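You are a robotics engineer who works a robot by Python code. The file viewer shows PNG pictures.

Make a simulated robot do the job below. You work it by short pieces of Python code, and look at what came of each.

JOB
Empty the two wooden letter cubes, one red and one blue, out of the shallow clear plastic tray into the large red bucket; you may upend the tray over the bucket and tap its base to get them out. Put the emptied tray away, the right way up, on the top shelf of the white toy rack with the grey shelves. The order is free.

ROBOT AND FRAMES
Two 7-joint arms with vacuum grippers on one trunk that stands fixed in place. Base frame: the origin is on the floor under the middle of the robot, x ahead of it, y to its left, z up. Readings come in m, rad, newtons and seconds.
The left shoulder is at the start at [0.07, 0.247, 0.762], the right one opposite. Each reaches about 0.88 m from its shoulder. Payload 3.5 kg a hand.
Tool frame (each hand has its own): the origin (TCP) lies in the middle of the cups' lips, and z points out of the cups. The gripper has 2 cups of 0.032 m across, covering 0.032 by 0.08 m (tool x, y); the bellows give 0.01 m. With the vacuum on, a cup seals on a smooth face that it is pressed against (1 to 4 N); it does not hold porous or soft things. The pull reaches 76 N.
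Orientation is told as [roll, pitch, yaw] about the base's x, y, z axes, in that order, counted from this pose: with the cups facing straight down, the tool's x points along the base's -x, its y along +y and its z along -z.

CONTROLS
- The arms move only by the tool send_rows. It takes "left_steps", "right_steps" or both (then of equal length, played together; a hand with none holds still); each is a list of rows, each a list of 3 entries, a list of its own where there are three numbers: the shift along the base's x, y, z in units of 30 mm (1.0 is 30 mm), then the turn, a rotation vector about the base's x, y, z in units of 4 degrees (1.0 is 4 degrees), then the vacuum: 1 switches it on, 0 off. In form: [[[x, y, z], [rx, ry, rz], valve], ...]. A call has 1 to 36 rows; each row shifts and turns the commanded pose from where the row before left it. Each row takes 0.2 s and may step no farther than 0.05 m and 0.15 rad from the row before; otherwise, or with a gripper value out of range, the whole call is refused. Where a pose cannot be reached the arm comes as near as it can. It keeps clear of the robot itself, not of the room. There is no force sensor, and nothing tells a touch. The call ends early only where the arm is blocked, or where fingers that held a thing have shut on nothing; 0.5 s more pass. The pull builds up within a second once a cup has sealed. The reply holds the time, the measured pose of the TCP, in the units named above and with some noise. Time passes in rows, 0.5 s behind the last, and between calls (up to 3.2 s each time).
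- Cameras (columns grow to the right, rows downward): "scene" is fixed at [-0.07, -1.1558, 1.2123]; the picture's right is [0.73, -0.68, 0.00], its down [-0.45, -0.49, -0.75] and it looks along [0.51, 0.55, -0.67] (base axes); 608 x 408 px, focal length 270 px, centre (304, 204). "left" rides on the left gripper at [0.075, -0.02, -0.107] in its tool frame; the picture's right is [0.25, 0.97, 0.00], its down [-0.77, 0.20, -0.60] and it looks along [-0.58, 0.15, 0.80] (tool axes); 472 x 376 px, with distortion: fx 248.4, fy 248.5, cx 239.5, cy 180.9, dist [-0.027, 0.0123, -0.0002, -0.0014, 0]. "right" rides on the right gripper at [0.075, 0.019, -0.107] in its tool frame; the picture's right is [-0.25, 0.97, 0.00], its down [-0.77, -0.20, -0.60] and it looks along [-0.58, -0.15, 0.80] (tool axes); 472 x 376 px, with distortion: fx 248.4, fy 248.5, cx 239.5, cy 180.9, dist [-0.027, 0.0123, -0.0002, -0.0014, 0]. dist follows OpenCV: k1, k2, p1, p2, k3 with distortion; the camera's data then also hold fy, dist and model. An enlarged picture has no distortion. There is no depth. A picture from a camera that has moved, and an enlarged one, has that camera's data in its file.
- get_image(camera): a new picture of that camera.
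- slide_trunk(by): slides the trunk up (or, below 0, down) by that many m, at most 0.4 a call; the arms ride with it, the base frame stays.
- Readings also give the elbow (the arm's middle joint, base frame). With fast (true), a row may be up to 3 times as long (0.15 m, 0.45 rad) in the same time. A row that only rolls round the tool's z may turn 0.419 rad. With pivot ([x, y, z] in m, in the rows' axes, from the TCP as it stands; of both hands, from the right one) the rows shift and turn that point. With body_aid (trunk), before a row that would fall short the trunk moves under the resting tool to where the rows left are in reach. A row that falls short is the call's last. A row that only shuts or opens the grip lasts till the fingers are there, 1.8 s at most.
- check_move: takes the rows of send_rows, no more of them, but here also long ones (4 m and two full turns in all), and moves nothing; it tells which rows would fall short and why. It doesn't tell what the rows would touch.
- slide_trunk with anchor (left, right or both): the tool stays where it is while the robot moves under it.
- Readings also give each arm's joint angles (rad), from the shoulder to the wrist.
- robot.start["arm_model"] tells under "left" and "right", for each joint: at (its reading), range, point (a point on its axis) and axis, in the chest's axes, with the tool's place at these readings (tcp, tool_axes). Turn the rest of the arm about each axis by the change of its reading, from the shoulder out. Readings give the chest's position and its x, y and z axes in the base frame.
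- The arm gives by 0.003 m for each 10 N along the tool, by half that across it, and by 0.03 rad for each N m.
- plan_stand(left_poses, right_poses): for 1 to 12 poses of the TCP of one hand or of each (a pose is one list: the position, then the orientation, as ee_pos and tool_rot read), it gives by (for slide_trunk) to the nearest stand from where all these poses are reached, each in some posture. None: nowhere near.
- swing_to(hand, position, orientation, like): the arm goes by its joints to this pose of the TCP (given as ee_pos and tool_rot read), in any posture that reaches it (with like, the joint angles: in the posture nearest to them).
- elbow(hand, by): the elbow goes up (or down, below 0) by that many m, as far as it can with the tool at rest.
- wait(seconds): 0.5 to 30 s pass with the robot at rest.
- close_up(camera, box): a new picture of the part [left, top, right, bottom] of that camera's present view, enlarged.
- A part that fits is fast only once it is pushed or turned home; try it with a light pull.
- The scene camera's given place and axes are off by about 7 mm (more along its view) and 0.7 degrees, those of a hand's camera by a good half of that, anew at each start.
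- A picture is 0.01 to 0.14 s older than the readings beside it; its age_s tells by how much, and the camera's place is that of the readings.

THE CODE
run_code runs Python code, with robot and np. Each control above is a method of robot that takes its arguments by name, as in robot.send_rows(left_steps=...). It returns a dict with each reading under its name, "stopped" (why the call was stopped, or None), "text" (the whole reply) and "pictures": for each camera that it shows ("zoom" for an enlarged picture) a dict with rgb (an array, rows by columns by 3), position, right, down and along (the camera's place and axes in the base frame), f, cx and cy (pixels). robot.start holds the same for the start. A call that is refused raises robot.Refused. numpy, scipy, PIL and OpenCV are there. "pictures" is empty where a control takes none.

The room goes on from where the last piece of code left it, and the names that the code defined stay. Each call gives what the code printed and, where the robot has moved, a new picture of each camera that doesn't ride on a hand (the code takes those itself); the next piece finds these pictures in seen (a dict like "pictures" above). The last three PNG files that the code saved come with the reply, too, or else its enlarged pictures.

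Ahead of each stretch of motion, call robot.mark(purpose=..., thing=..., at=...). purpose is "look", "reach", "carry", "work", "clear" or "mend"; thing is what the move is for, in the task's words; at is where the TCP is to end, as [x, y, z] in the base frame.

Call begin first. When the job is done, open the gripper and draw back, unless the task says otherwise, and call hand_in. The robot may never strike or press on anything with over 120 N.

Request:
begin()

```text
The code runs in /workdir/runs/start0.
time_s: 0.0
left_ee_pos: [0.4535, -0.0678, 0.9082]
left_tool_rot: [-0.001, -0.001, -0.001]
left_joint angles: [2.829, -0.278, 0.744, 1.182, 0.59, -1.541, 0.194]
left_elbow: [0.1959, 0.1311, 1.0772]
right_ee_pos: [0.3577, -0.4199, 0.9267]
right_tool_rot: [0.001, -0.002, -0.002]
right_joint angles: [2.96, -0.112, -1.033, 1.6, -1.438, -1.356, 0.414]
right_elbow: [0.1484, -0.2346, 1.1122]
trunk travel left (down, up): [-0.257, 0.583]
chest position: [0.0001, 0.0002, 0.762]
chest axes: [[1.0, -0.0004, -0.0001], [0.0004, 1.0, 0.0002], [0.0001, -0.0002, 1.0]]
at 0 s; pictures: scene
```

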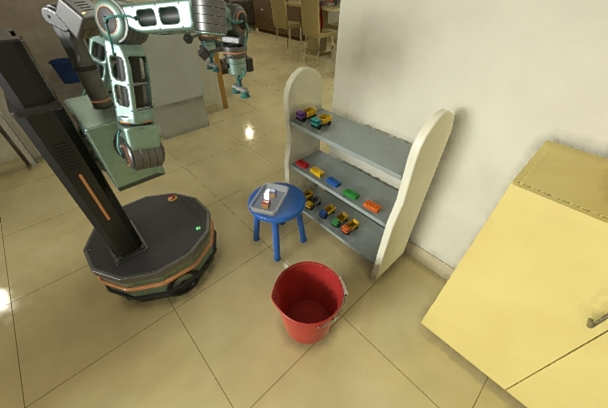

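```python
from PIL import Image
import json
print(robot.start.keys())
print(robot.start['text'])
print(json.dumps(robot.start['arm_model'],default=lambda x: np.array(x).tolist()))
def sv(p,name,s=1):
    im=Image.fromarray(np.asarray(p['rgb']).astype(np.uint8))
    if s!=1: im=im.resize((int(im.width*s),int(im.height*s)),Image.LANCZOS)
    im.save(name)
r=robot.close_up(camera='scene',box=[235,170,325,230]); Z1=r['pictures']['zoom']; sv(Z1,'z1.png')
print({k:v for k,v in Z1.items() if k!='rgb'},Z1['rgb'].shape)
L0=robot.get_image(camera='left')['pictures']['left']; sv(L0,'l0.png',2)
R0=robot.get_image(camera='right')['pictures']['right']; sv(R0,'r0.png',2)
print({k:v for k,v in L0.items() if k!='rgb'})
print({k:v for k,v in R0.items() if k!='rgb'})
```

```text
dict_keys(['stopped', 'text', 'time_s', 'left_ee_pos', 'left_tool_rot', 'left_joint angles', 'left_elbow', 'right_ee_pos', 'right_tool_rot', 'right_joint angles', 'right_elbow', 'trunk travel left (down, up)', 'chest position', 'chest axes', 'pictures', 'arm_model'])
time_s: 0.0
left_ee_pos: [0.4535, -0.0678, 0.9082]
left_tool_rot: [-0.001, -0.001, -0.001]
left_joint angles: [2.829, -0.278, 0.744, 1.182, 0.59, -1.541, 0.194]
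left_elbow: [0.1959, 0.1311, 1.0772]
right_ee_pos: [0.3577, -0.4199, 0.9267]
right_tool_rot: [0.001, -0.002, -0.002]
right_joint angles: [2.96, -0.112, -1.033, 1.6, -1.438, -1.356, 0.414]
right_elbow: [0.1484, -0.2346, 1.1122]
trunk travel left (down, up): [-0.257, 0.583]
chest position: [0.0001, 0.0002, 0.762]
chest axes: [[1.0, -0.0004, -0.0001], [0.0004, 1.0, 0.0002], [0.0001, -0.0002, 1.0]]
{"left": {"at": [2.8297, -0.27698, 0.74386, 1.18124, 0.58957, -1.54165, 0.1946], "range": [[-1.15192, 2.96706], [-0.40143, 2.56563], [-2.56563, 2.56563], [0.03491, 2.51327], [-1.46608, 1.46608], [-2.00713, 2.00713], [-3.00197, 3.00197]], "point": [[0.0699, 0.1743, 0.0001], [0.0699, 0.2468, 0.0], [0.1015, 0.2175, 0.0982], [0.1953, 0.1289, 0.3146], [0.3773, -0.0521, 0.3395], [0.4535, -0.0672, 0.3373], [0.4535, -0.0672, 0.2823]], "axis": [[0.0, -1.0, 0.0002], [-0.9518, 0.0, 0.3067], [-0.295, 0.2733, -0.9156], [0.7062, 0.7078, -0.0162], [0.0285, -0.0055, 0.9996], [-0.1937, -0.9811, 0.0001], [0.0, 0.0001, 1.0]], "slides": [false, false, false, false, false, false, false], "tcp": [0.4535, -0.0672, 0.1473], "tool_axes": [[-1.0, 0.0004, 0.0], [0.0004, 1.0, -0.0001], [0.0, -0.0001, -1.0]]}, "right": {"at": [2.96008, -0.11188, -1.03358, 1.60134, -1.43885, -1.35577, 0.41329], "range": [[-1.15192, 2.96706], [-0.40143, 2.56563], [-2.56563, 2.56563], [0.03491, 2.51327], [-1.46608, 1.46608], [-2.00713, 2.00713], [-3.00197, 3.00197]], "point": [[0.0699, -0.1741, 0.0001], [0.0699, -0.2466, 0.0001], [0.0891, -0.2346, 0.1049], [0.1502, -0.2332, 0.3494], [0.2881, -0.4499, 0.3726], [0.3576, -0.4195, 0.3561], [0.3577, -0.4195, 0.3011]], "axis": [[0.0, -1.0, 0.0002], [0.9836, 0.0, -0.1805], [0.1793, 0.1118, 0.9774], [0.8347, 0.5085, -0.2113], [-0.1951, -0.0857, -0.977], [0.4006, -0.9162, 0.0003], [0.0004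, -0.0002, -1.0]], "slides": [false, false, false, false, false, false, false], "tcp": [0.3577, -0.4195, 0.1661], "tool_axes": [[-1.0, 0.0011, -0.0004], [0.0011, 1.0, -0.0002], [0.0004, -0.0002, -1.0]]}}
{'position': array([-0.07  , -1.1558,  1.2123]), 'right': array([ 0.7306, -0.6828,  0.    ]), 'down': array([-0.4542, -0.486 , -0.7466]), 'along': array([ 0.5098,  0.5455, -0.6652]), 'f': 1822.2, 'cx': 466.1, 'cy': 231.0, 'age_s': 0.115} (408, 608, 3)
{'position': array([ 0.3809, -0.0864,  1.0159]), 'right': array([-2.514e-01,  9.679e-01, -3.000e-04]), 'down': array([0.7714, 0.2006, 0.6039]), 'along': array([ 0.5845,  0.1517, -0.797 ]), 'f': 248.4, 'cx': 239.5, 'cy': 180.9, 'fy': 248.5, 'dist': array([-0.027 ,  0.0123, -0.0002, -0.0014,  0.    ]), 'model': 'radial', 'age_s': 0.111}
{'position': array([ 0.2829, -0.4012,  1.0343]), 'right': array([ 2.550e-01,  9.669e-01, -1.000e-04]), 'down': array([ 0.7707, -0.2032,  0.6039]), 'along': array([ 0.5839, -0.1541, -0.7971]), 'f': 248.4, 'cx': 239.5, 'cy': 180.9, 'fy': 248.5, 'dist': array([-0.027 ,  0.0123, -0.0002, -0.0014,  0.    ]), 'model': 'radial', 'age_s': 0.109}
at 0 s; pictures: z1.png, l0.png, r0.png
```

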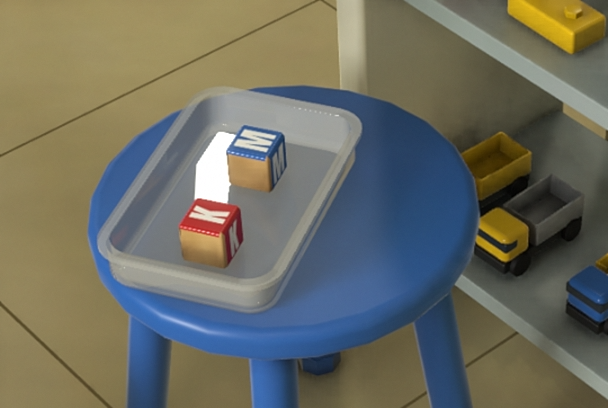

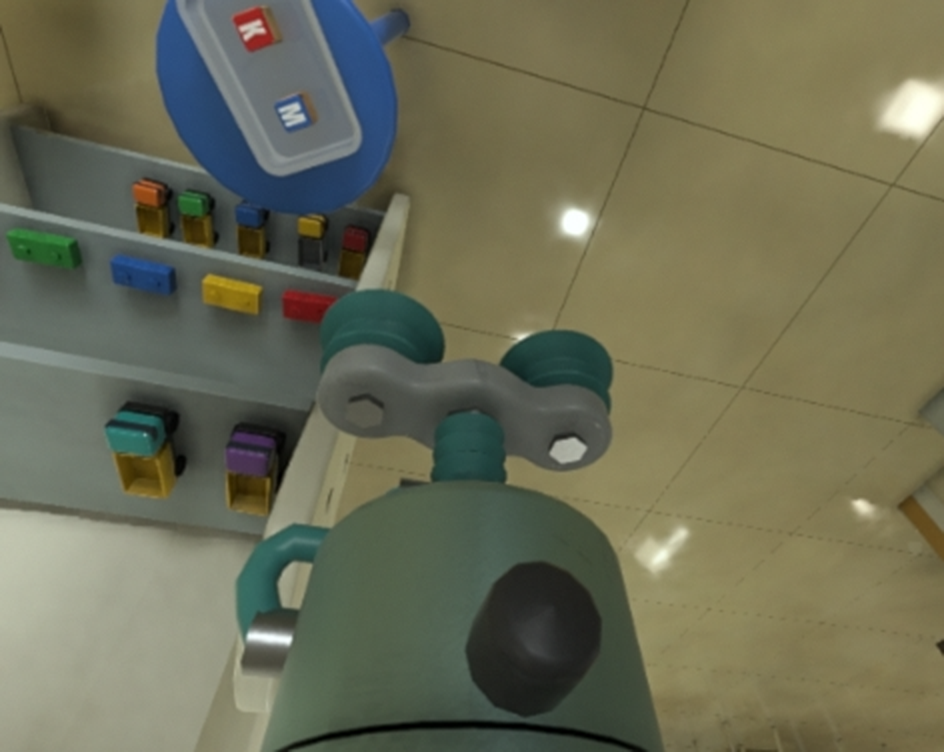

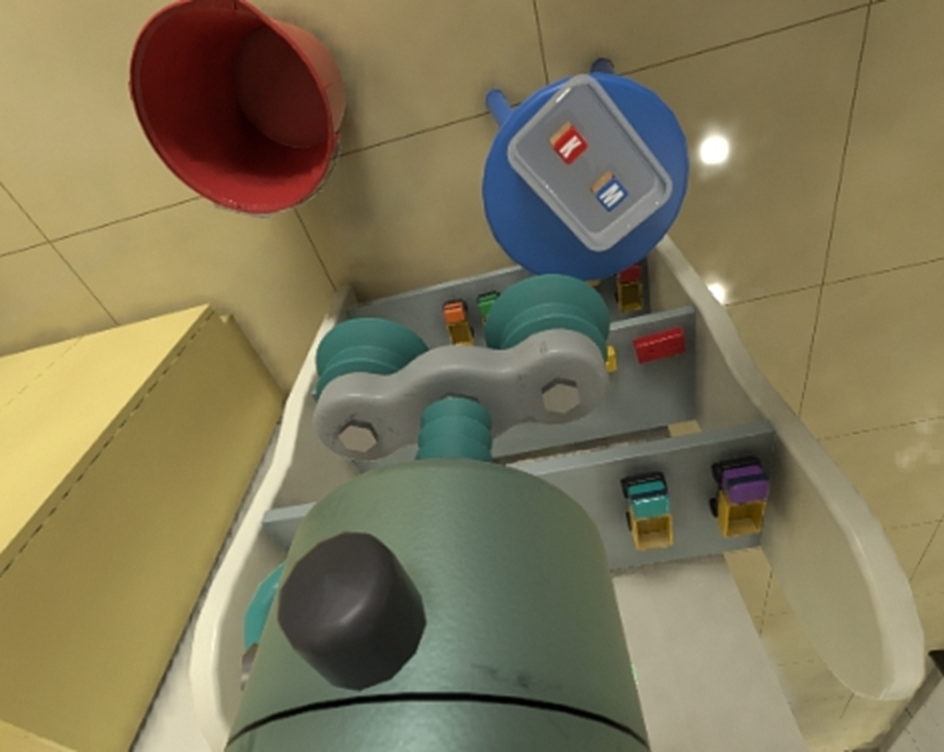

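```python
ZL=robot.close_up(camera='left',box=[65,0,215,120])['pictures']['zoom']; sv(ZL,'zl.png',2)
ZR=robot.close_up(camera='right',box=[225,25,365,140])['pictures']['zoom']; sv(ZR,'zr.png',2)
ZS=robot.close_up(camera='scene',box=[242,177,312,224])['pictures']['zoom']; sv(ZS,'zs.png',2)
for Z in (ZL,ZR,ZS): print({k:v for k,v in Z.items() if k!='rgb'},Z['rgb'].shape)
```

```text
{'position': array([ 0.3809, -0.0864,  1.0159]), 'right': array([-2.514e-01,  9.679e-01, -3.000e-04]), 'down': array([0.7714, 0.2006, 0.6039]), 'along': array([ 0.5845,  0.1517, -0.797 ]), 'f': 765.8, 'cx': 545.5, 'cy': 564.1, 'age_s': 0.111} (376, 472, 3)
{'position': array([ 0.2829, -0.4012,  1.0343]), 'right': array([ 2.550e-01,  9.669e-01, -1.000e-04]), 'down': array([ 0.7707, -0.2032,  0.6039]), 'along': array([ 0.5839, -0.1541, -0.7971]), 'f': 799.1, 'cx': 54.1, 'cy': 507.9, 'age_s': 0.109} (376, 472, 3)
{'position': array([-0.07  , -1.1558,  1.2123]), 'right': array([ 0.7306, -0.6828,  0.    ]), 'down': array([-0.4542, -0.486 , -0.7466]), 'along': array([ 0.5098,  0.5455, -0.6652]), 'f': 2341.6, 'cx': 538.4, 'cy': 234.4, 'age_s': 0.115} (408, 608, 3)
at 0 s; pictures: zl.png, zr.png, zs.png
```

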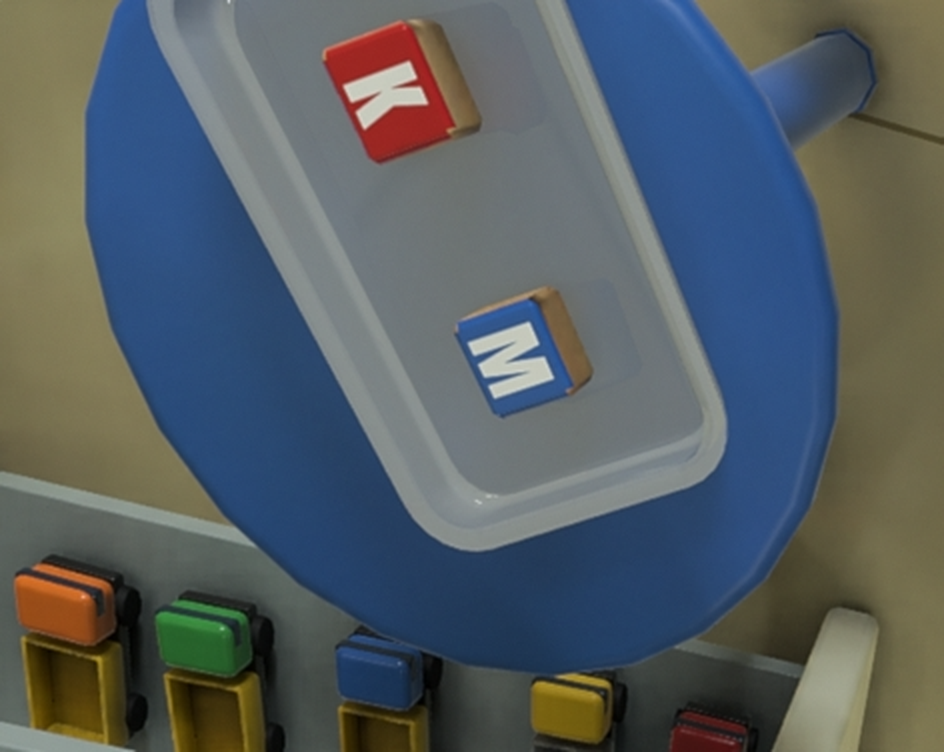

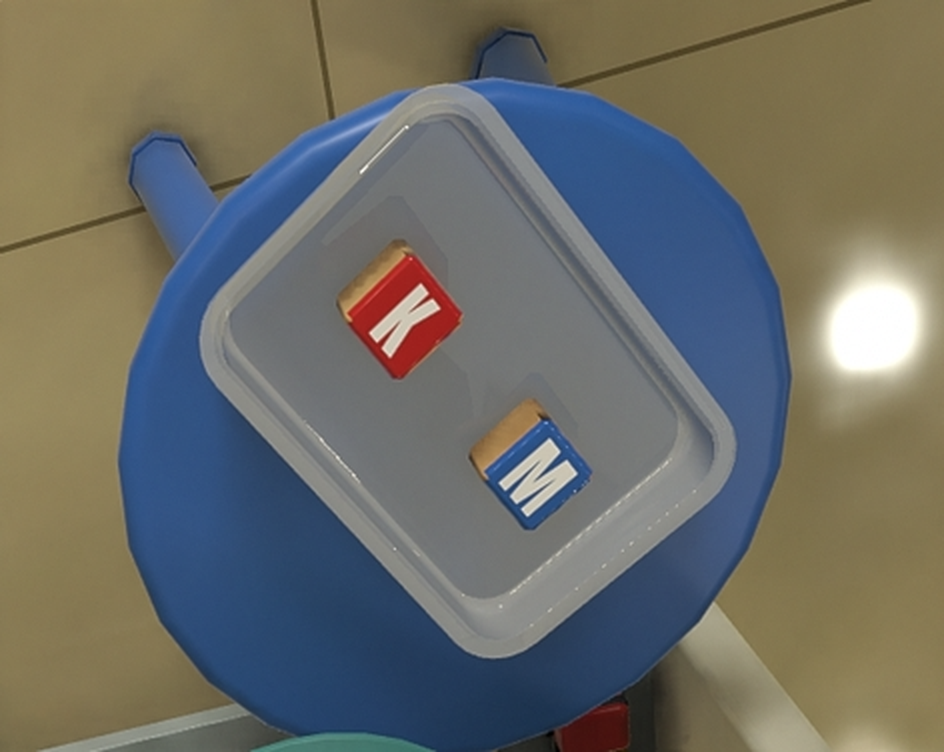

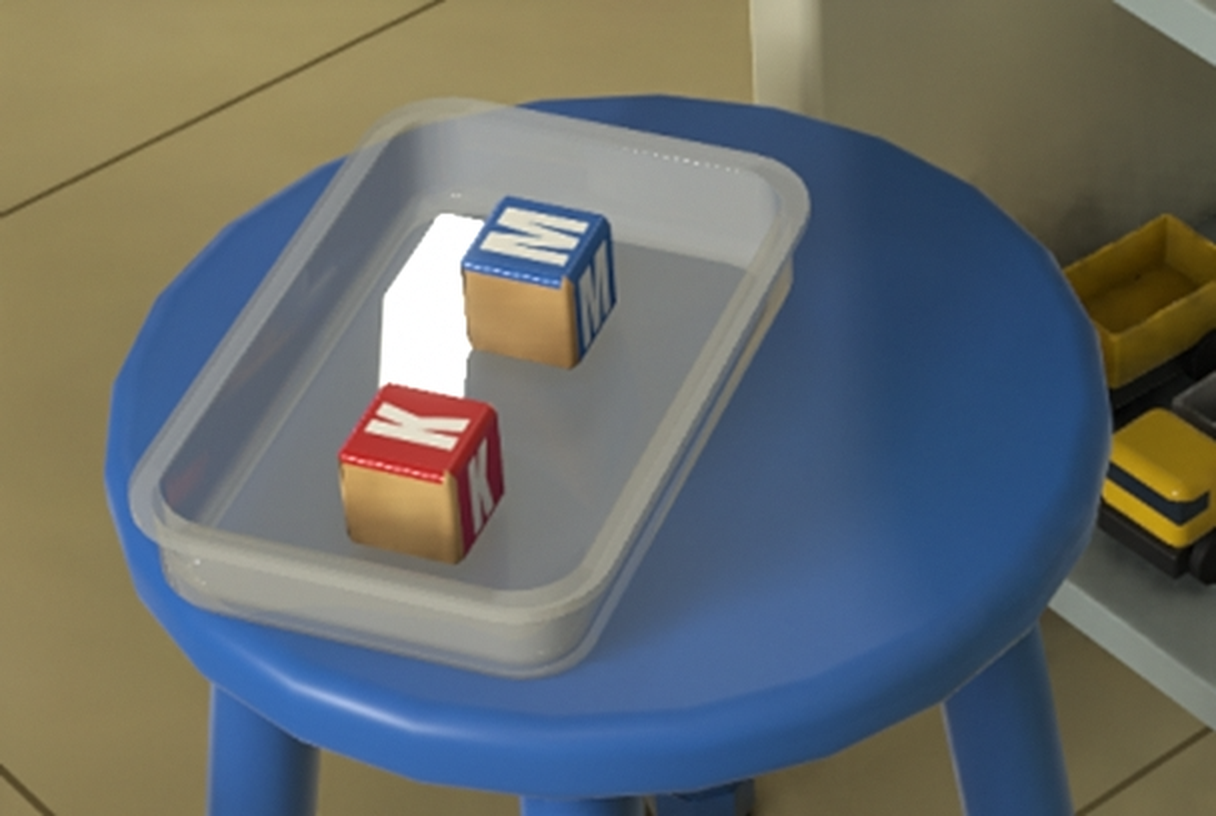

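```python
import cv2
np.set_printoptions(precision=4,suppress=True,linewidth=150)
def ray(P,u,v,s=1):
    if s!=1:
        u=(u+0.5)/s-0.5; v=(v+0.5)/s-0.5
    if P.get('dist') is not None:
        K=np.array([[P['f'],0,P['cx']],[0,P.get('fy',P['f']),P['cy']],[0,0,1]])
        x,y=cv2.undistortPoints(np.array([[[u,v]]],float),K,np.array(P['dist'],float))[0,0]
    else:
        x=(u-P['cx'])/P['f']; y=(v-P['cy'])/P['f']
    d=np.array(P['right'])*x+np.array(P['down'])*y+np.array(P['along'])
    return np.array(P['position'],float),d/np.linalg.norm(d)
def tri(*rays):
    A=np.zeros((3,3));b=np.zeros(3)
    for o,d in rays:
        M=np.eye(3)-np.outer(d,d);A+=M;b+=M@o
    p=np.linalg.solve(A,b)
    return p,[round(float(np.linalg.norm(np.cross(p-o,d))),4) for o,d in rays]
def onz(r,z):
    o,d=r; return o+d*(z-o[2])/d[2]
def proj(P,p,s=1):
    q=np.array(p,float)-np.array(P['position'])
    c=np.array([q@P['right'],q@P['down'],q@P['along']]).T
    if P.get('dist') is not None:
        K=np.array([[P['f'],0,P['cx']],[0,P.get('fy',P['f']),P['cy']],[0,0,1]])
        uv=cv2.projectPoints(c.reshape(-1,3),np.zeros(3),np.zeros(3),K,np.array(P['dist'],float))[0].reshape(-1,2)
    else:
        c=c.reshape(-1,3); uv=np.stack([c[:,0]/c[:,2]*P['f']+P['cx'],c[:,1]/c[:,2]*P['f']+P['cy']],1)
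    return np.squeeze((uv+0.5)*s-0.5)
print('red top',tri(ray(ZL,386,93,2),ray(ZR,405,316,2),ray(ZS,416,427,2)))
print('red top LR',tri(ray(ZL,386,93,2),ray(ZR,405,316,2)))
print('blue top',tri(ray(ZL,513,358,2),ray(ZR,538,475,2),ray(ZS,535,236,2)))
print('blue top LR',tri(ray(ZL,513,358,2),ray(ZR,538,475,2)))
ZB=robot.close_up(camera='scene',box=[240,250,390,350])['pictures']['zoom']; sv(ZB,'zb.png',2)
ZK=robot.close_up(camera='scene',box=[230,60,500,290])['pictures']['zoom']; sv(ZK,'zk.png',2)
ZRB=robot.close_up(camera='right',box=[50,0,190,115])['pictures']['zoom']; sv(ZRB,'zrb.png',2)
```

```text
red top (array([ 0.4704, -0.3221,  0.3579]), [0.008, 0.0063, 0.009])
red top LR (array([ 0.4784, -0.327 ,  0.3382]), [0.0031, 0.0031])
blue top (array([ 0.5478, -0.2764,  0.3567]), [0.0075, 0.0067, 0.0089])
blue top LR (array([ 0.5584, -0.28  ,  0.3359]), [0.0025, 0.0025])
at 0 s; pictures: zb.png, zk.png, zrb.png
```

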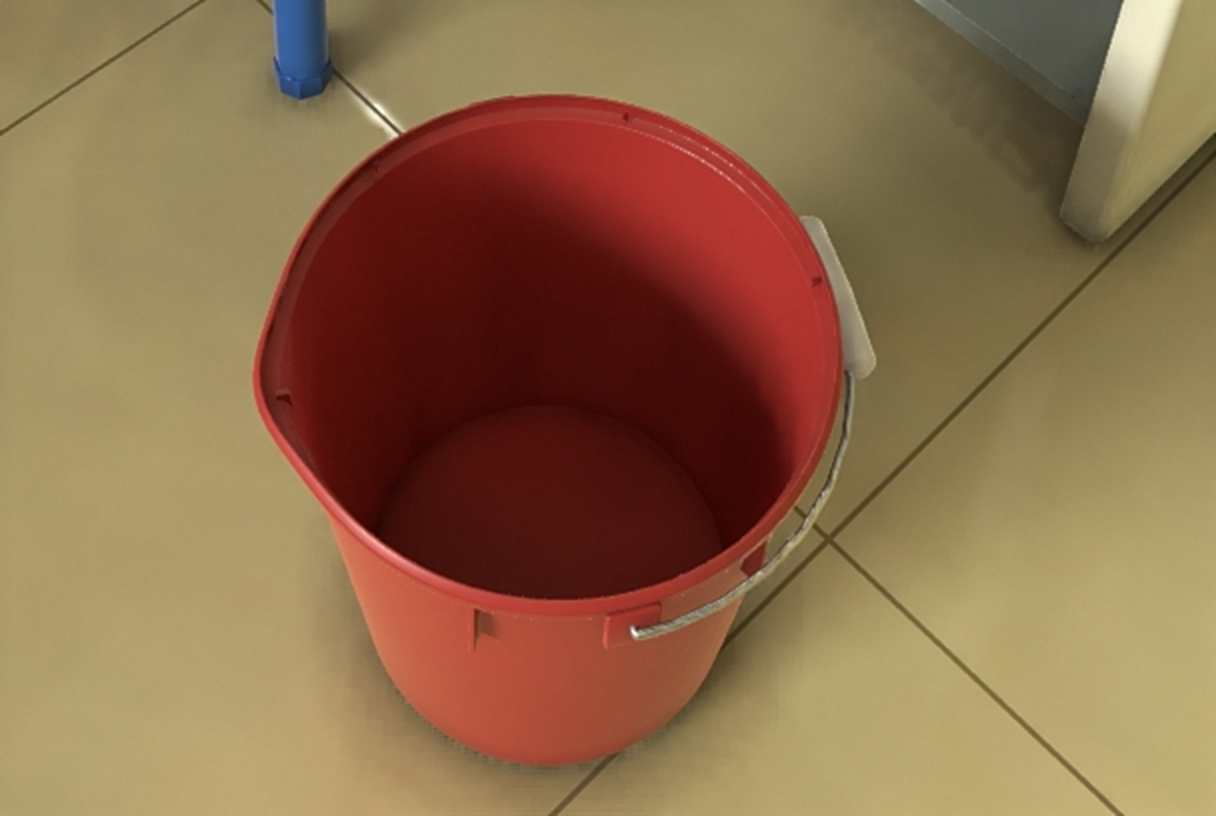

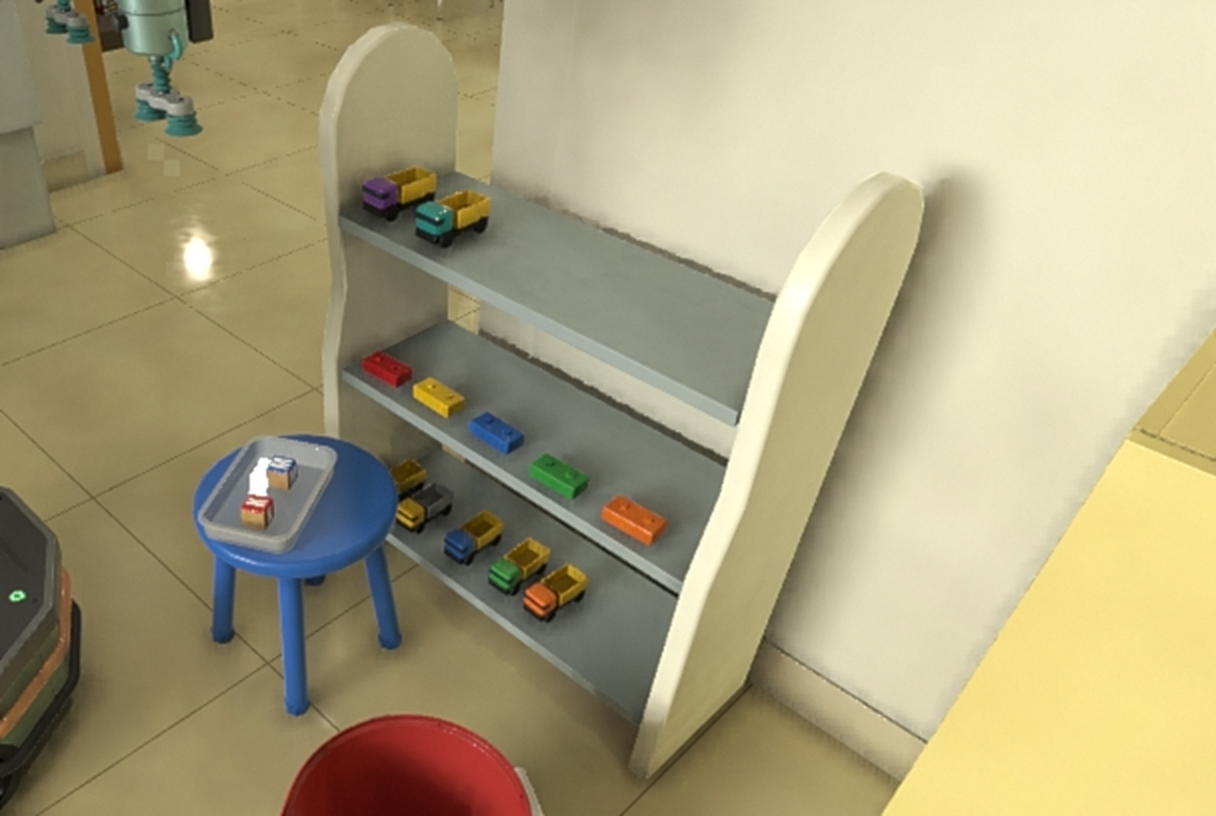

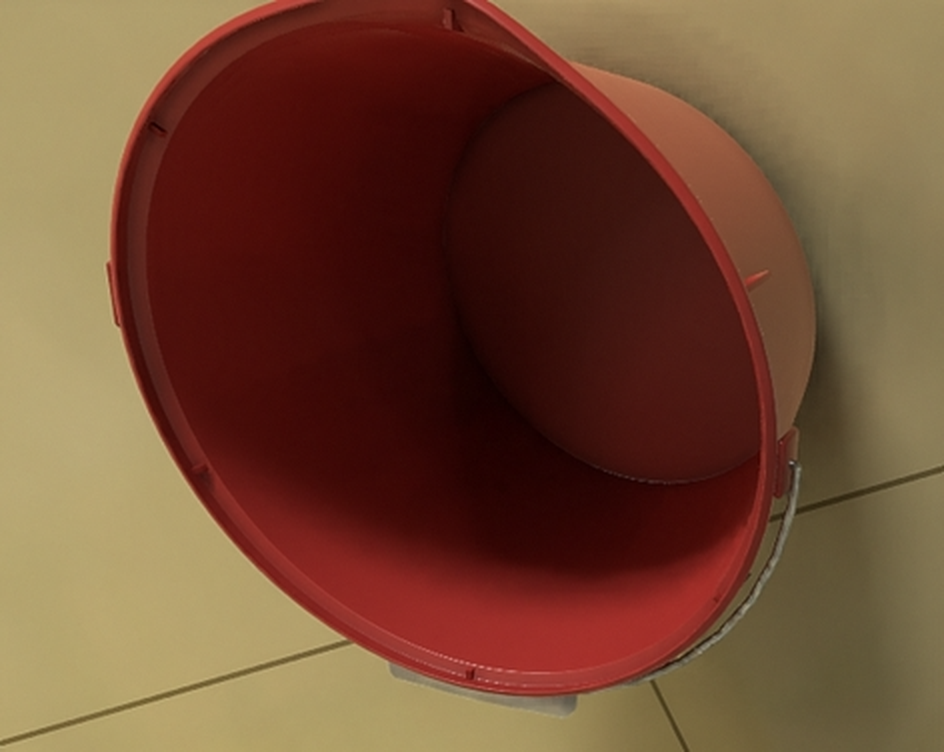

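```python
TS=robot.close_up(camera='scene',box=[280,95,345,140])['pictures']['zoom']; sv(TS,'ts.png',2)
TL=robot.close_up(camera='left',box=[40,165,170,275])['pictures']['zoom']; sv(TL,'tl.png',2)
TR=robot.close_up(camera='right',box=[295,205,400,290])['pictures']['zoom']; sv(TR,'tr.png',2)
```

```text
at 0 s; pictures: ts.png, tl.png, tr.png
```

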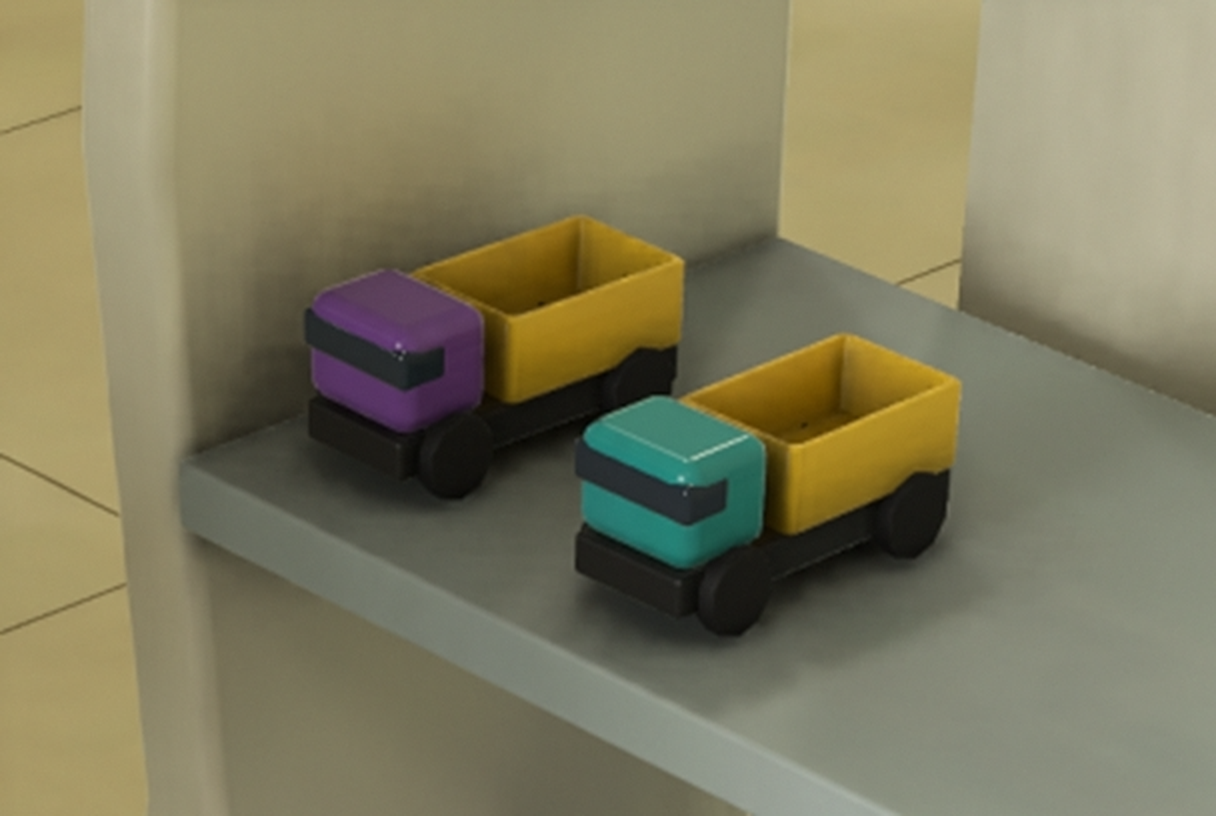

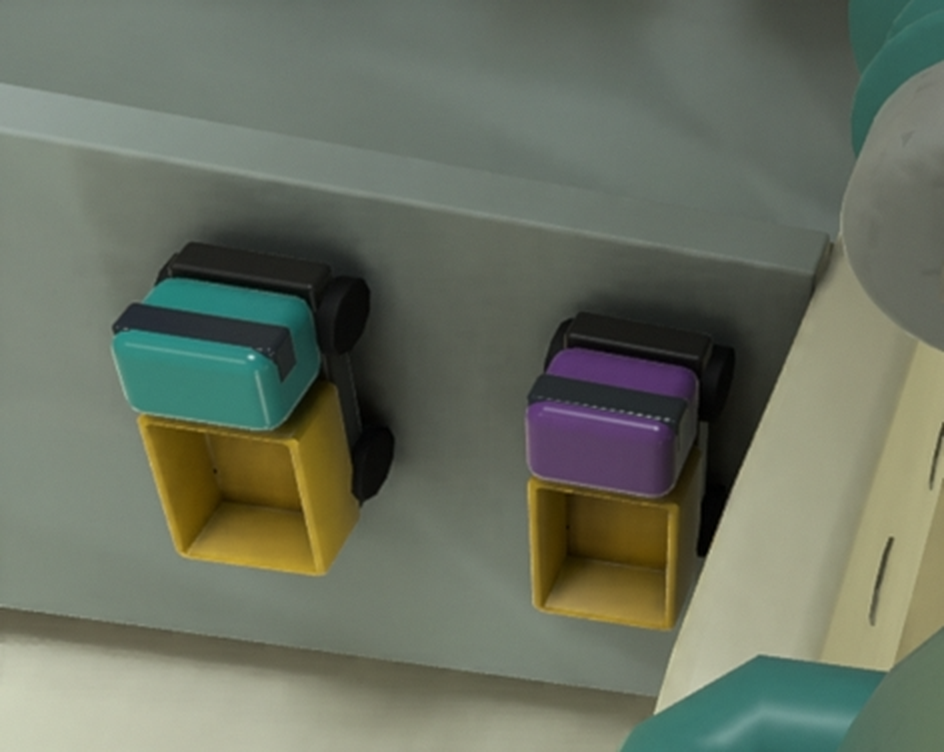

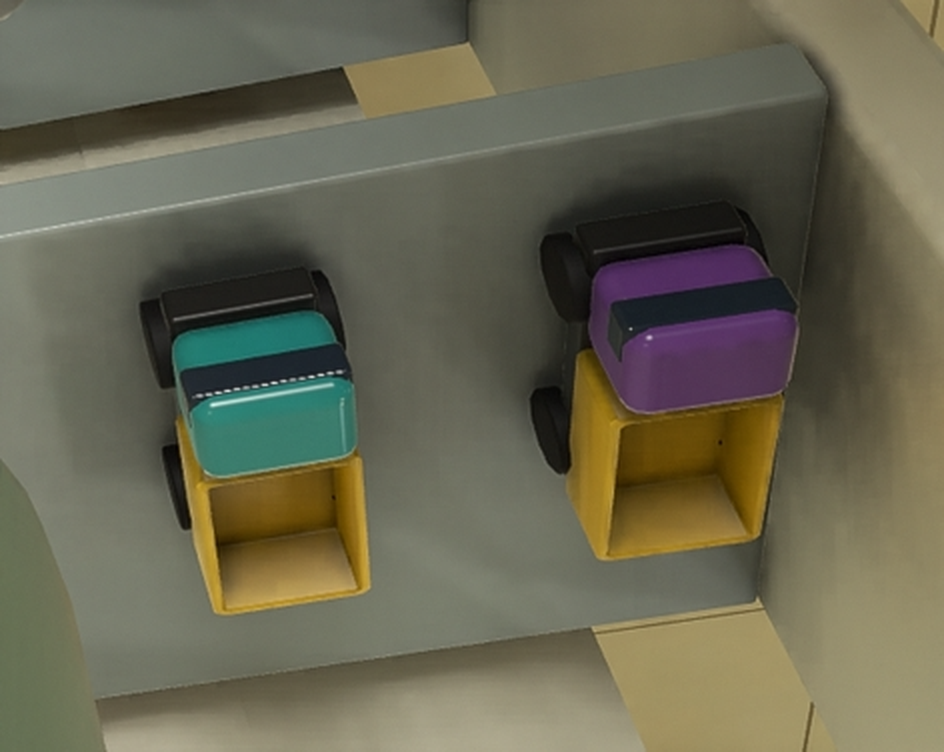

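```python
GS=robot.close_up(camera='scene',box=[185,30,290,105])['pictures']['zoom']; sv(GS,'gs.png',2)
GL=robot.close_up(camera='left',box=[150,125,320,260])['pictures']['zoom']; sv(GL,'gl.png',2)
GR=robot.close_up(camera='right',box=[145,120,315,255])['pictures']['zoom']; sv(GR,'gr.png',2)
for nm in('left','right'):
    p=np.array(robot.start[nm+'_ee_pos'])
    print(nm,proj(GS,[p+[0,0.024,0],p-[0,0.024,0]],2))
    print(proj(GL if nm=='left' else GR,[p+[0,0.024,0],p-[0,0.024,0]],2))
```

```text
left [[304.1364 390.063 ]
 [370.1344 417.7806]]
[[731.0783 306.7011]
 [244.2718 202.7483]]
right [[595.7416 643.6953]
 [692.3123 688.5653]]
[[783.0795 249.9612]
 [300.6308 353.2779]]
at 0 s; pictures: gs.png, gl.png, gr.png
```

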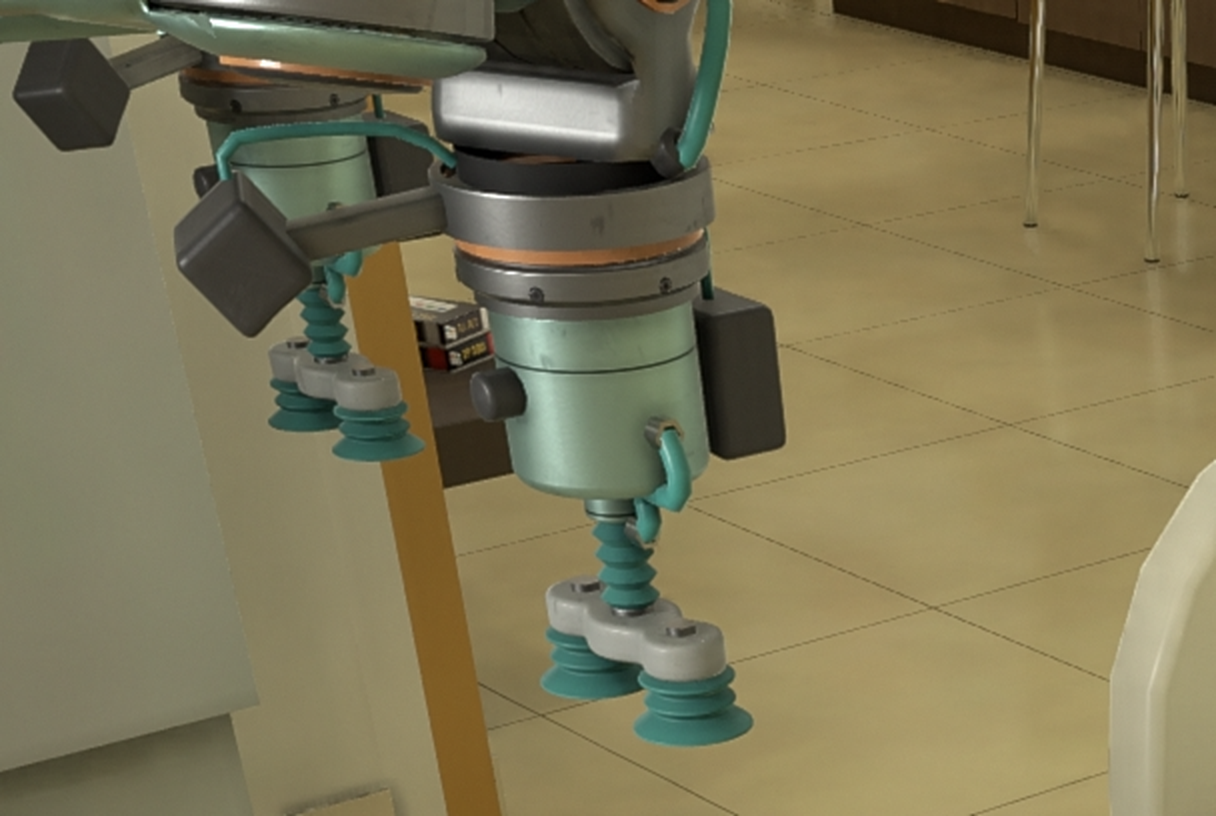

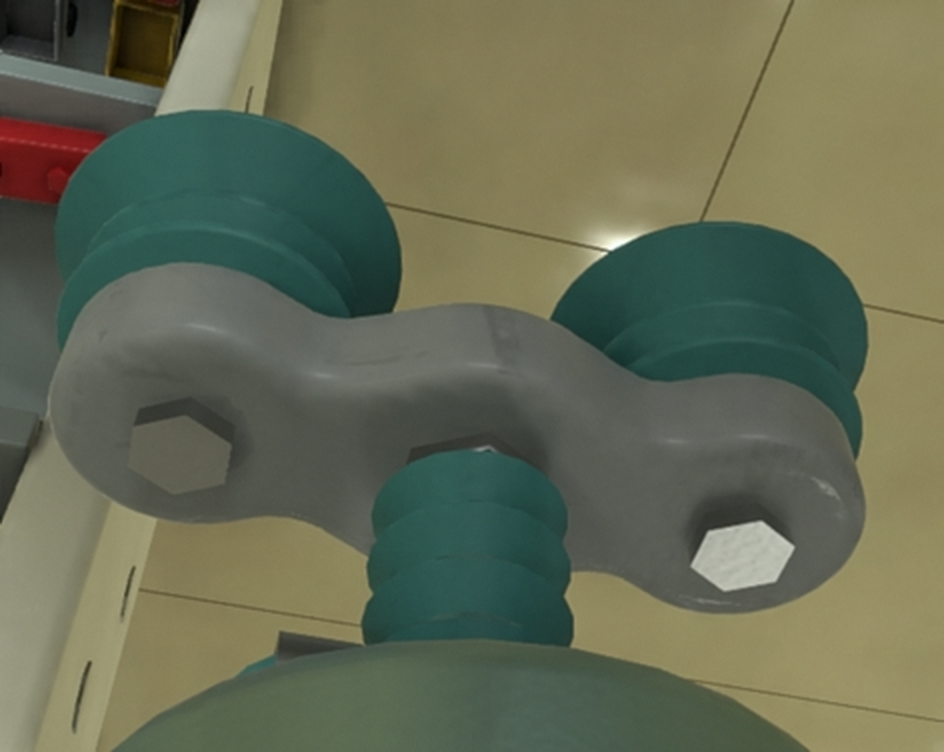

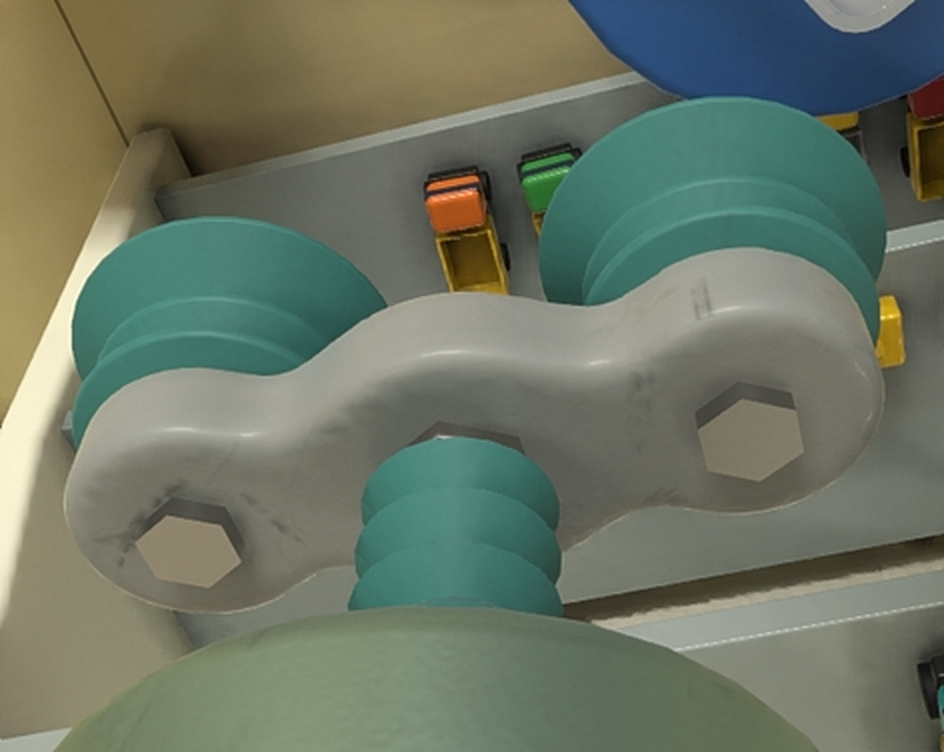

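```python
from scipy.spatial.transform import Rotation as Rot
from scipy.optimize import least_squares
R0T=np.diag([-1.,1,-1])
def Rtool(rpy): return Rot.from_euler('xyz',rpy).as_matrix()@R0T
def rpy_of(R): return Rot.from_matrix(R@R0T.T).as_euler('xyz')
CAMT={'left':np.array([0.075,-0.02,-0.107]),'right':np.array([0.075,0.019,-0.107])}
def camR(P):
    M=np.stack([P['right'],P['down'],P['along']],1); U,_,Vt=np.linalg.svd(M); return U@Vt
def corr(P,x):
    M=camR(P); Q=dict(P); M2=M@Rot.from_rotvec(x[3:]).as_matrix()
    Q['position']=np.array(P['position'])+M@x[:3]; Q['right'],Q['down'],Q['along']=M2.T; return Q
def xline(a,b,c,d):
    l1=np.cross([*a,1],[*b,1]); l2=np.cross([*c,1],[*d,1]); p=np.cross(l1,l2); return p[0]/p[2],p[1]/p[2]
S,Lc,Rc=0,1,2
pts={
 'red':([(Lc,ZL,386,93),(Rc,ZR,405,316),(S,ZS,418,427)],None),
 'blue':([(Lc,ZL,512,360),(Rc,ZR,538,477),(S,ZS,535,236)],None),
 'tealBL':([(Lc,TL,324,574),(Rc,TR,369,589),(S,TS,843,334)],None),
 'tealBR':([(Lc,TL,182,556),(Rc,TR,219,614),(S,TS,961,379)],None),
 'tealFR':([(Lc,TL,139,416),(Rc,TR,201,484),(S,TS,795,447)],None),
 'purBL':([(Lc,TL,673,629),(Rc,TR,759,539),(S,TS,581,215)],None),
 'purBR':([(Lc,TL,534,609),(Rc,TR,604,559),(S,TS,683,256)],None),
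 'purFR':([(Lc,TL,530,481),(Rc,TR,616,421),(S,TS,512,318)],None),
 'shFL':([(Lc,TL,816,277),(Rc,TR,827,95),(S,TS,186,460)],None),
 'shBL':([(Rc,TR,757,600),(S,TS,775,236)],None),
 'fl1':([(S,ZB,830,541),(Rc,ZRB,*xline((0,743),(943,468),(655,683),(688,750)))],0),
 'fl2':([(S,ZK,267,663),(Rc,ZR,*xline((0,249),(868,0),(315,0),(332,118)))],0),
 'bk1':([(S,ZB,626,117),(Rc,ZRB,717,598)],None),
 'bk2':([(S,ZB,817,281),(Rc,ZRB,470,675)],None),
 'bk3':([(S,ZB,283,397),(Rc,ZRB,449,18)],None),
}
pL=np.array(robot.start['left_ee_pos']);pR=np.array(robot.start['right_ee_pos'])
known=[(S,GS,pL+[0,.024,0],309,418),(S,GS,pL-[0,.024,0],378,446),(S,GS,pR+[0,.024,0],594,679),(S,GS,pR-[0,.024,0],693,724)]
lips=[(Lc,GL,pL-[0,.024,0],[(56,235),(78,169),(150,119),(215,110),(300,130),(370,184),(401,260)]),
      (Lc,GL,pL+[0,.024,0],[(553,315),(610,252),(715,221),(800,240),(850,285),(868,340)]),
      (Rc,GR,pR-[0,.024,0],[(72,325),(100,260),(160,223),(215,216),(300,234),(380,297)]),
      (Rc,GR,pR+[0,.024,0],[(539,260),(570,172),(640,115),(730,97),(820,118),(886,225)])]
def ba(pts,x0=None):
    names=list(pts)
    P0=np.array([tri(*[ray(P,u,v,2) for c,P,u,v in pts[n][0]])[0] for n in names])
    def res(x):
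        C=x[:18].reshape(3,6); dz=x[18]; X=x[19:].reshape(-1,3); out=[]
        out+=list(C[0,:3]/0.008)+list(C[0,3:]/0.012)
        for k in(1,2): out+=list(C[k,:3]/0.004)+list(C[k,3:]/0.007)
        out.append(dz/0.001)
        for n,p in zip(names,X):
            obs,z=pts[n]
            for c,P,u,v in obs: out+=list((proj(corr(P,C[c]),p,2)-[u,v])/max(1.5,P['f']*2*0.0008))
            if z is not None: out.append((p[2]-z)/0.001)
        for c,P,p,u,v in known: out+=list((proj(corr(P,C[c]),p+[0,0,dz],2)-[u,v])/3)
        for c,P,p,uv in lips:
            for u,v in uv: out.append((np.linalg.norm((onz(ray(corr(P,C[c]),u,v,2),p[2]+dz)-p)[:2])-0.016)/0.0006)
        return np.array(out)
    s=least_squares(res,np.r_[np.zeros(19),P0.ravel()],loss='soft_l1',x_scale=0.01)
    cov=np.linalg.inv(s.jac.T@s.jac); sd=np.sqrt(np.diag(cov))
    print('rms',np.sqrt(np.mean(s.fun**2)),'max',np.abs(s.fun).max(),'dz',s.x[18]); print(s.x[:18].reshape(3,6))
    for n,p,e in zip(names,s.x[19:].reshape(-1,3),sd[19:].reshape(-1,3)): print(n,p,e)
    return s.x[:18].reshape(3,6),dict(zip(names,s.x[19:].reshape(-1,3)))
C,X=ba(pts)
```

```text
rms 0.4430916190633223 max 1.8462939679927313 dz -0.00026557996750644426
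[[ 0.004  -0.0034 -0.0148  0.0025  0.0039 -0.0106]
 [ 0.0021 -0.0051 -0.0032 -0.0008 -0.0008  0.0037]
 [ 0.0058  0.0003 -0.0005  0.0024  0.0053  0.0042]]
red [ 0.4709 -0.3184  0.3602] [0.0028 0.0018 0.0022]
blue [ 0.5485 -0.2731  0.3601] [0.0029 0.0018 0.0023]
tealBL [ 0.8783 -0.3012  0.6832] [0.0026 0.0017 0.0025]
tealBR [ 0.8801 -0.343   0.683 ] [0.0026 0.0017 0.0025]
tealFR [ 0.815  -0.3438  0.6835] [0.0023 0.0015 0.0022]
purBL [ 0.8821 -0.1955  0.6828] [0.0027 0.0016 0.0025]
purBR [ 0.8791 -0.2377  0.6844] [0.0027 0.0016 0.0025]
purFR [ 0.8164 -0.2364  0.6835] [0.0023 0.0015 0.0022]
shFL [ 0.7581 -0.168   0.6375] [0.0022 0.0014 0.0021]
shBL [ 0.9905 -0.1691  0.64  ] [0.004  0.0024 0.0032]
fl1 [ 0.471  -0.8596 -0.0001] [0.0049 0.004  0.001 ]
fl2 [ 0.4713 -0.3015  0.0002] [0.0044 0.0031 0.001 ]
bk1 [ 0.4517 -0.6965  0.2572] [0.0036 0.003  0.0021]
bk2 [ 0.4545 -0.8307  0.2556] [0.0037 0.0034 0.002 ]
bk3 [ 0.2189 -0.6988  0.2537] [0.0035 0.0029 0.0022]
at 0 s; pictures: none, as the robot has not moved
```

```python
cS=lambda P:corr(P,C[0]); cL=lambda P:corr(P,C[1]); cR=lambda P:corr(P,C[2])
print('red top corners',[onz(ray(cR(ZR),u,v,2),0.36)[:2] for u,v in[(347,316),(412,250),(466,314),(398,382)]])
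print('blue top corners',[onz(ray(cR(ZR),u,v,2),0.36)[:2] for u,v in[(483,474),(548,416),(596,474),(529,533)]])
print('red L',[onz(ray(cL(ZL),u,v,2),0.36)[:2] for u,v in[(319,50),(409,17),(457,134),(374,166)]])
print('blue L',[onz(ray(cL(ZL),u,v,2),0.36)[:2] for u,v in[(453,327),(533,300),(574,392),(498,420)]])
# bottom corners of cubes
print(tri(ray(cR(ZR),335,302,2),ray(cS(ZS),458,566,2)),tri(ray(cR(ZR),400,236,2),ray(cS(ZS),346,541,2),ray(cL(ZL),438,18,2)))
print(tri(ray(cR(ZR),467,454,2),ray(cS(ZS),574,371,2)),tri(ray(cR(ZR),533,395,2),ray(cS(ZS),470,348,2),ray(cL(ZL),555,285,2)))
# rim outline fit (rounded rectangle at height z)
rim=[(cR(ZR),[(230,279),(300,203),(380,119),(445,84),(490,103),(560,190),(650,306),(720,398),(737,445),(720,488),(640,559),(545,640),(497,659),(455,643),(380,563),(280,455),(215,386),(199,340)]),
     (cL(ZL),[(148,10),(170,68),(250,217),(330,366),(405,504),(435,538),(478,551),(560,530),(680,491),(715,470),(728,430),(715,378),(650,213),(575,22)]),
     (cS(ZS),[(445,97),(560,116),(700,143),(770,158),(808,200),(350,160),(250,300),(160,430),(130,490)])]
def sdf(p,c,a,hl,hw,r):
    q=Rot.from_euler('z',-a).apply([p[0]-c[0],p[1]-c[1],0])[:2]; d=np.abs(q)-[hl-r,hw-r]
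    return np.linalg.norm(np.maximum(d,0))+min(d.max(),0)-r
def fitrim(rim,x0):
    def f(x): return [sdf(onz(ray(P,u,v,2),x[6]),x[:2],*x[2:6]) for P,uv in rim for u,v in uv]
    s=least_squares(f,x0); print(s.x,np.degrees(s.x[2]),np.abs(s.fun).max()); return s.x
RIM=fitrim(rim,[0.51,-0.29,0.5,0.1,0.07,0.02,0.36])
flo=[(cR(ZR),[(300,422),(330,452),(395,531),(445,587),(478,598),(510,588),(580,532),(660,464),(677,425)]),
     (cL(ZL),[(245,40),(330,222),(440,440),(462,478),(495,494),(600,468),(690,435),(702,412)]),
     (cS(ZS),[(440,213),(480,217),(620,243),(745,270),(385,293),(300,410),(225,525)])]
FLO=fitrim(flo,[0.51,-0.29,0.5,0.09,0.06,0.02,0.33])
# stool
st=[(cR(ZR),[(119,460),(131,365),(175,265),(495,77),(590,92),(680,140),(742,202),(779,285),(791,372),(780,468),(745,560),(160,617),(210,688)]),
    (cL(ZL),[(88,115),(86,215),(112,330),(160,432),(298,580),(480,668),(600,668),(700,638),(765,580),(812,505),(836,420),(838,320),(808,190),(755,80)]),
    (cS(ZS),[(106,465),(113,385),(155,300),(250,205),(660,94),(770,106),(880,138),(975,188),(1050,255),(1100,345),(1112,430)])]
def fitc(st,x0):
    s=least_squares(lambda x:[np.linalg.norm(onz(ray(P,u,v,2),x[2])[:2]-x[:2])-x[3] for P,uv in st for u,v in uv],x0); print(s.x,np.abs(s.fun).max()); return s.x
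STO=fitc(st,[0.53,-0.3,0.32,0.14])
bk=[(cS(ZB),[(330,195),(400,135),(540,95),(680,122),(790,205),(840,310),(835,420),(780,520),(690,582),(560,608),(430,585)]),
    (cR(ZRB),[(112,200),(150,65),(130,350),(190,485),(270,585),(400,665),(550,695),(680,650),(750,560),(776,430),(748,290),(690,185)])]
BK=fitc(bk,[0.34,-0.76,0.26,0.14])
print('shelf front right',onz(ray(cS(ZK),738,412,2),0.638),'front left',onz(ray(cS(ZK),341,218,2),0.638),'back',onz(ray(cS(ZK),772,303,2),0.638))
print('shelf FR from R',onz(ray(cR(R0),264,524,2),0.638))
print('foot',onz(ray(cS(ZK),645,778,2),0),onz(ray(cS(ZK),630,768,2),0),onz(ray(cS(ZK),748,683,2),0))
print('side tops',tri(ray(cS(ZK),400,22,2),ray(cR(R0),895,697,2)))
```

```text
red top corners [array([ 0.4646, -0.3405]), array([ 0.4472, -0.312 ]), array([ 0.4761, -0.2946]), array([ 0.495 , -0.3247])]
blue top corners [array([ 0.5415, -0.2956]), array([ 0.5244, -0.2668]), array([ 0.5538, -0.2494]), array([ 0.572 , -0.2794])]
red L [array([ 0.464, -0.341]), array([ 0.4465, -0.3104]), array([ 0.4775, -0.2941]), array([ 0.4951, -0.3233])]
blue L [array([ 0.5422, -0.2953]), array([ 0.5251, -0.2658]), array([ 0.5541, -0.2491]), array([ 0.572 , -0.2778])]
(array([ 0.4661, -0.3414,  0.3265]), [0.0009, 0.0009]) (array([ 0.4482, -0.3117,  0.3266]), [0.0006, 0.0002, 0.0004])
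(array([ 0.543 , -0.2961,  0.3263]), [0.0007, 0.0007]) (array([ 0.5257, -0.2665,  0.3262]), [0.0007, 0.0005, 0.0006])
[ 0.512  -0.2948  0.534   0.1066  0.0716  0.0287  0.3542] 30.59649524469689 0.0014882794338823974
[ 0.5162 -0.2943  0.523   0.0894  0.0586  0.0182  0.32  ] 29.964369375645273 0.003343787920639822
[ 0.5499 -0.3019  0.3144  0.1492] 0.002102237687098607
[ 0.3363 -0.7643  0.2628  0.139 ] 0.00443631834371877
shelf front right [ 0.7587 -0.8127  0.638 ] front left [ 0.7518 -0.178   0.638 ] back [ 0.9929 -0.7142  0.638 ]
shelf FR from R [ 0.7601 -0.8145  0.638 ]
foot [ 0.7492 -0.8446  0.    ] [ 0.7467 -0.8193  0.    ] [ 1.0173 -0.8517  0.    ]
side tops (array([ 0.8818, -0.1557,  0.865 ]), [0.001, 0.001])
at 0 s; pictures: none, as the robot has not moved
```

```python
AM=robot.start['arm_model']['right']
q0=np.array(AM['at']);PT=np.array(AM['point']);AX=np.array(AM['axis']);AX/=np.linalg.norm(AX,axis=1)[:,None];RG=np.array(AM['range'])
TCP0=np.array(AM['tcp']);TA0=np.array(AM['tool_axes']).T
def rv(a,t):
    K=np.array([[0,-a[2],a[1]],[a[2],0,-a[0]],[-a[1],a[0],0]]);return np.eye(3)+np.sin(t)*K+(1-np.cos(t))*K@K
def fk(q,h=0.762):
    R=np.eye(3);t=np.array([0,0,h]);J=[];A=[]
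    for i in range(7):
        J.append(R@PT[i]+t);A.append(R@AX[i])
        Ri=rv(AX[i],q[i]-q0[i]); t=t+R@(PT[i]-Ri@PT[i]); R=R@Ri
    return R@TCP0+t,R@TA0,np.array(J),np.array(A)
from scipy.optimize import minimize
sh=np.array([0.0699,-0.2466,0.762])
s=minimize(lambda q:-np.linalg.norm(fk(q)[2][5]-sh),np.array([1.5,0.2,0,0.3,0,-1.5,0]),bounds=RG); print(s.x,-s.fun)
print(fk(np.array([np.pi/2,0,0,0,0,-np.pi/2,0])))
import time
for tilt in(0,5,10):
  for y in(-0.43,):
    for x in(0.72,0.735,0.745,0.755,0.765,0.775,0.785,0.86):
        r=robot.plan_stand(right_poses=[[x,y,0.642,0,-np.radians(tilt),0]])
        print(tilt,x,y,r['text'][:160].replace('\n',' '))
```

```text
[ 2.9671  0.0016  0.0531  0.1796  0.     -1.5     0.    ] 0.6938631232863606
(array([ 0.7609, -0.2466,  0.5721]), array([[-1.    ,  0.    ,  0.0001],
       [ 0.    ,  1.    , -0.0002],
       [-0.0001, -0.0002, -1.    ]]), array([[ 0.0699, -0.1741,  0.7621],
       [ 0.0699, -0.2466,  0.7621],
       [ 0.1771, -0.2466,  0.7621],
       [ 0.4272, -0.2466,  0.731 ],
       [ 0.6832, -0.2465,  0.7621],
       [ 0.7609, -0.2465,  0.7621],
       [ 0.7609, -0.2466,  0.7071]]), array([[ 0.    , -1.    ,  0.0002],
       [ 0.    , -0.0002, -1.    ],
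       [ 1.    , -0.    ,  0.0001],
       [ 0.    ,  1.    , -0.0002],
       [ 0.0001, -0.0002, -1.    ],
       [-0.    , -1.    ,  0.0001],
       [ 0.0001, -0.0002, -1.    ]]))
0 0.72 -0.43 by: None
0 0.735 -0.43 by: None
0 0.745 -0.43 by: None
0 0.755 -0.43 by: None
0 0.765 -0.43 by: None
0 0.775 -0.43 by: None
0 0.785 -0.43 by: None
0 0.86 -0.43 by: None
5 0.72 -0.43 by: None
5 0.735 -0.43 by: None
5 0.745 -0.43 by: None
5 0.755 -0.43 by: None
5 0.765 -0.43 by: None
5 0.775 -0.43 by: None
5 0.785 -0.43 by: None
5 0.86 -0.43 by: None
10 0.72 -0.43 by: 0.0
10 0.735 -0.43 by: 0.1
10 0.745 -0.43 by: None
10 0.755 -0.43 by: None
10 0.765 -0.43 by: None
10 0.775 -0.43 by: None
10 0.785 -0.43 by: None
10 0.86 -0.43 by: None
at 0 s; pictures: scene
```

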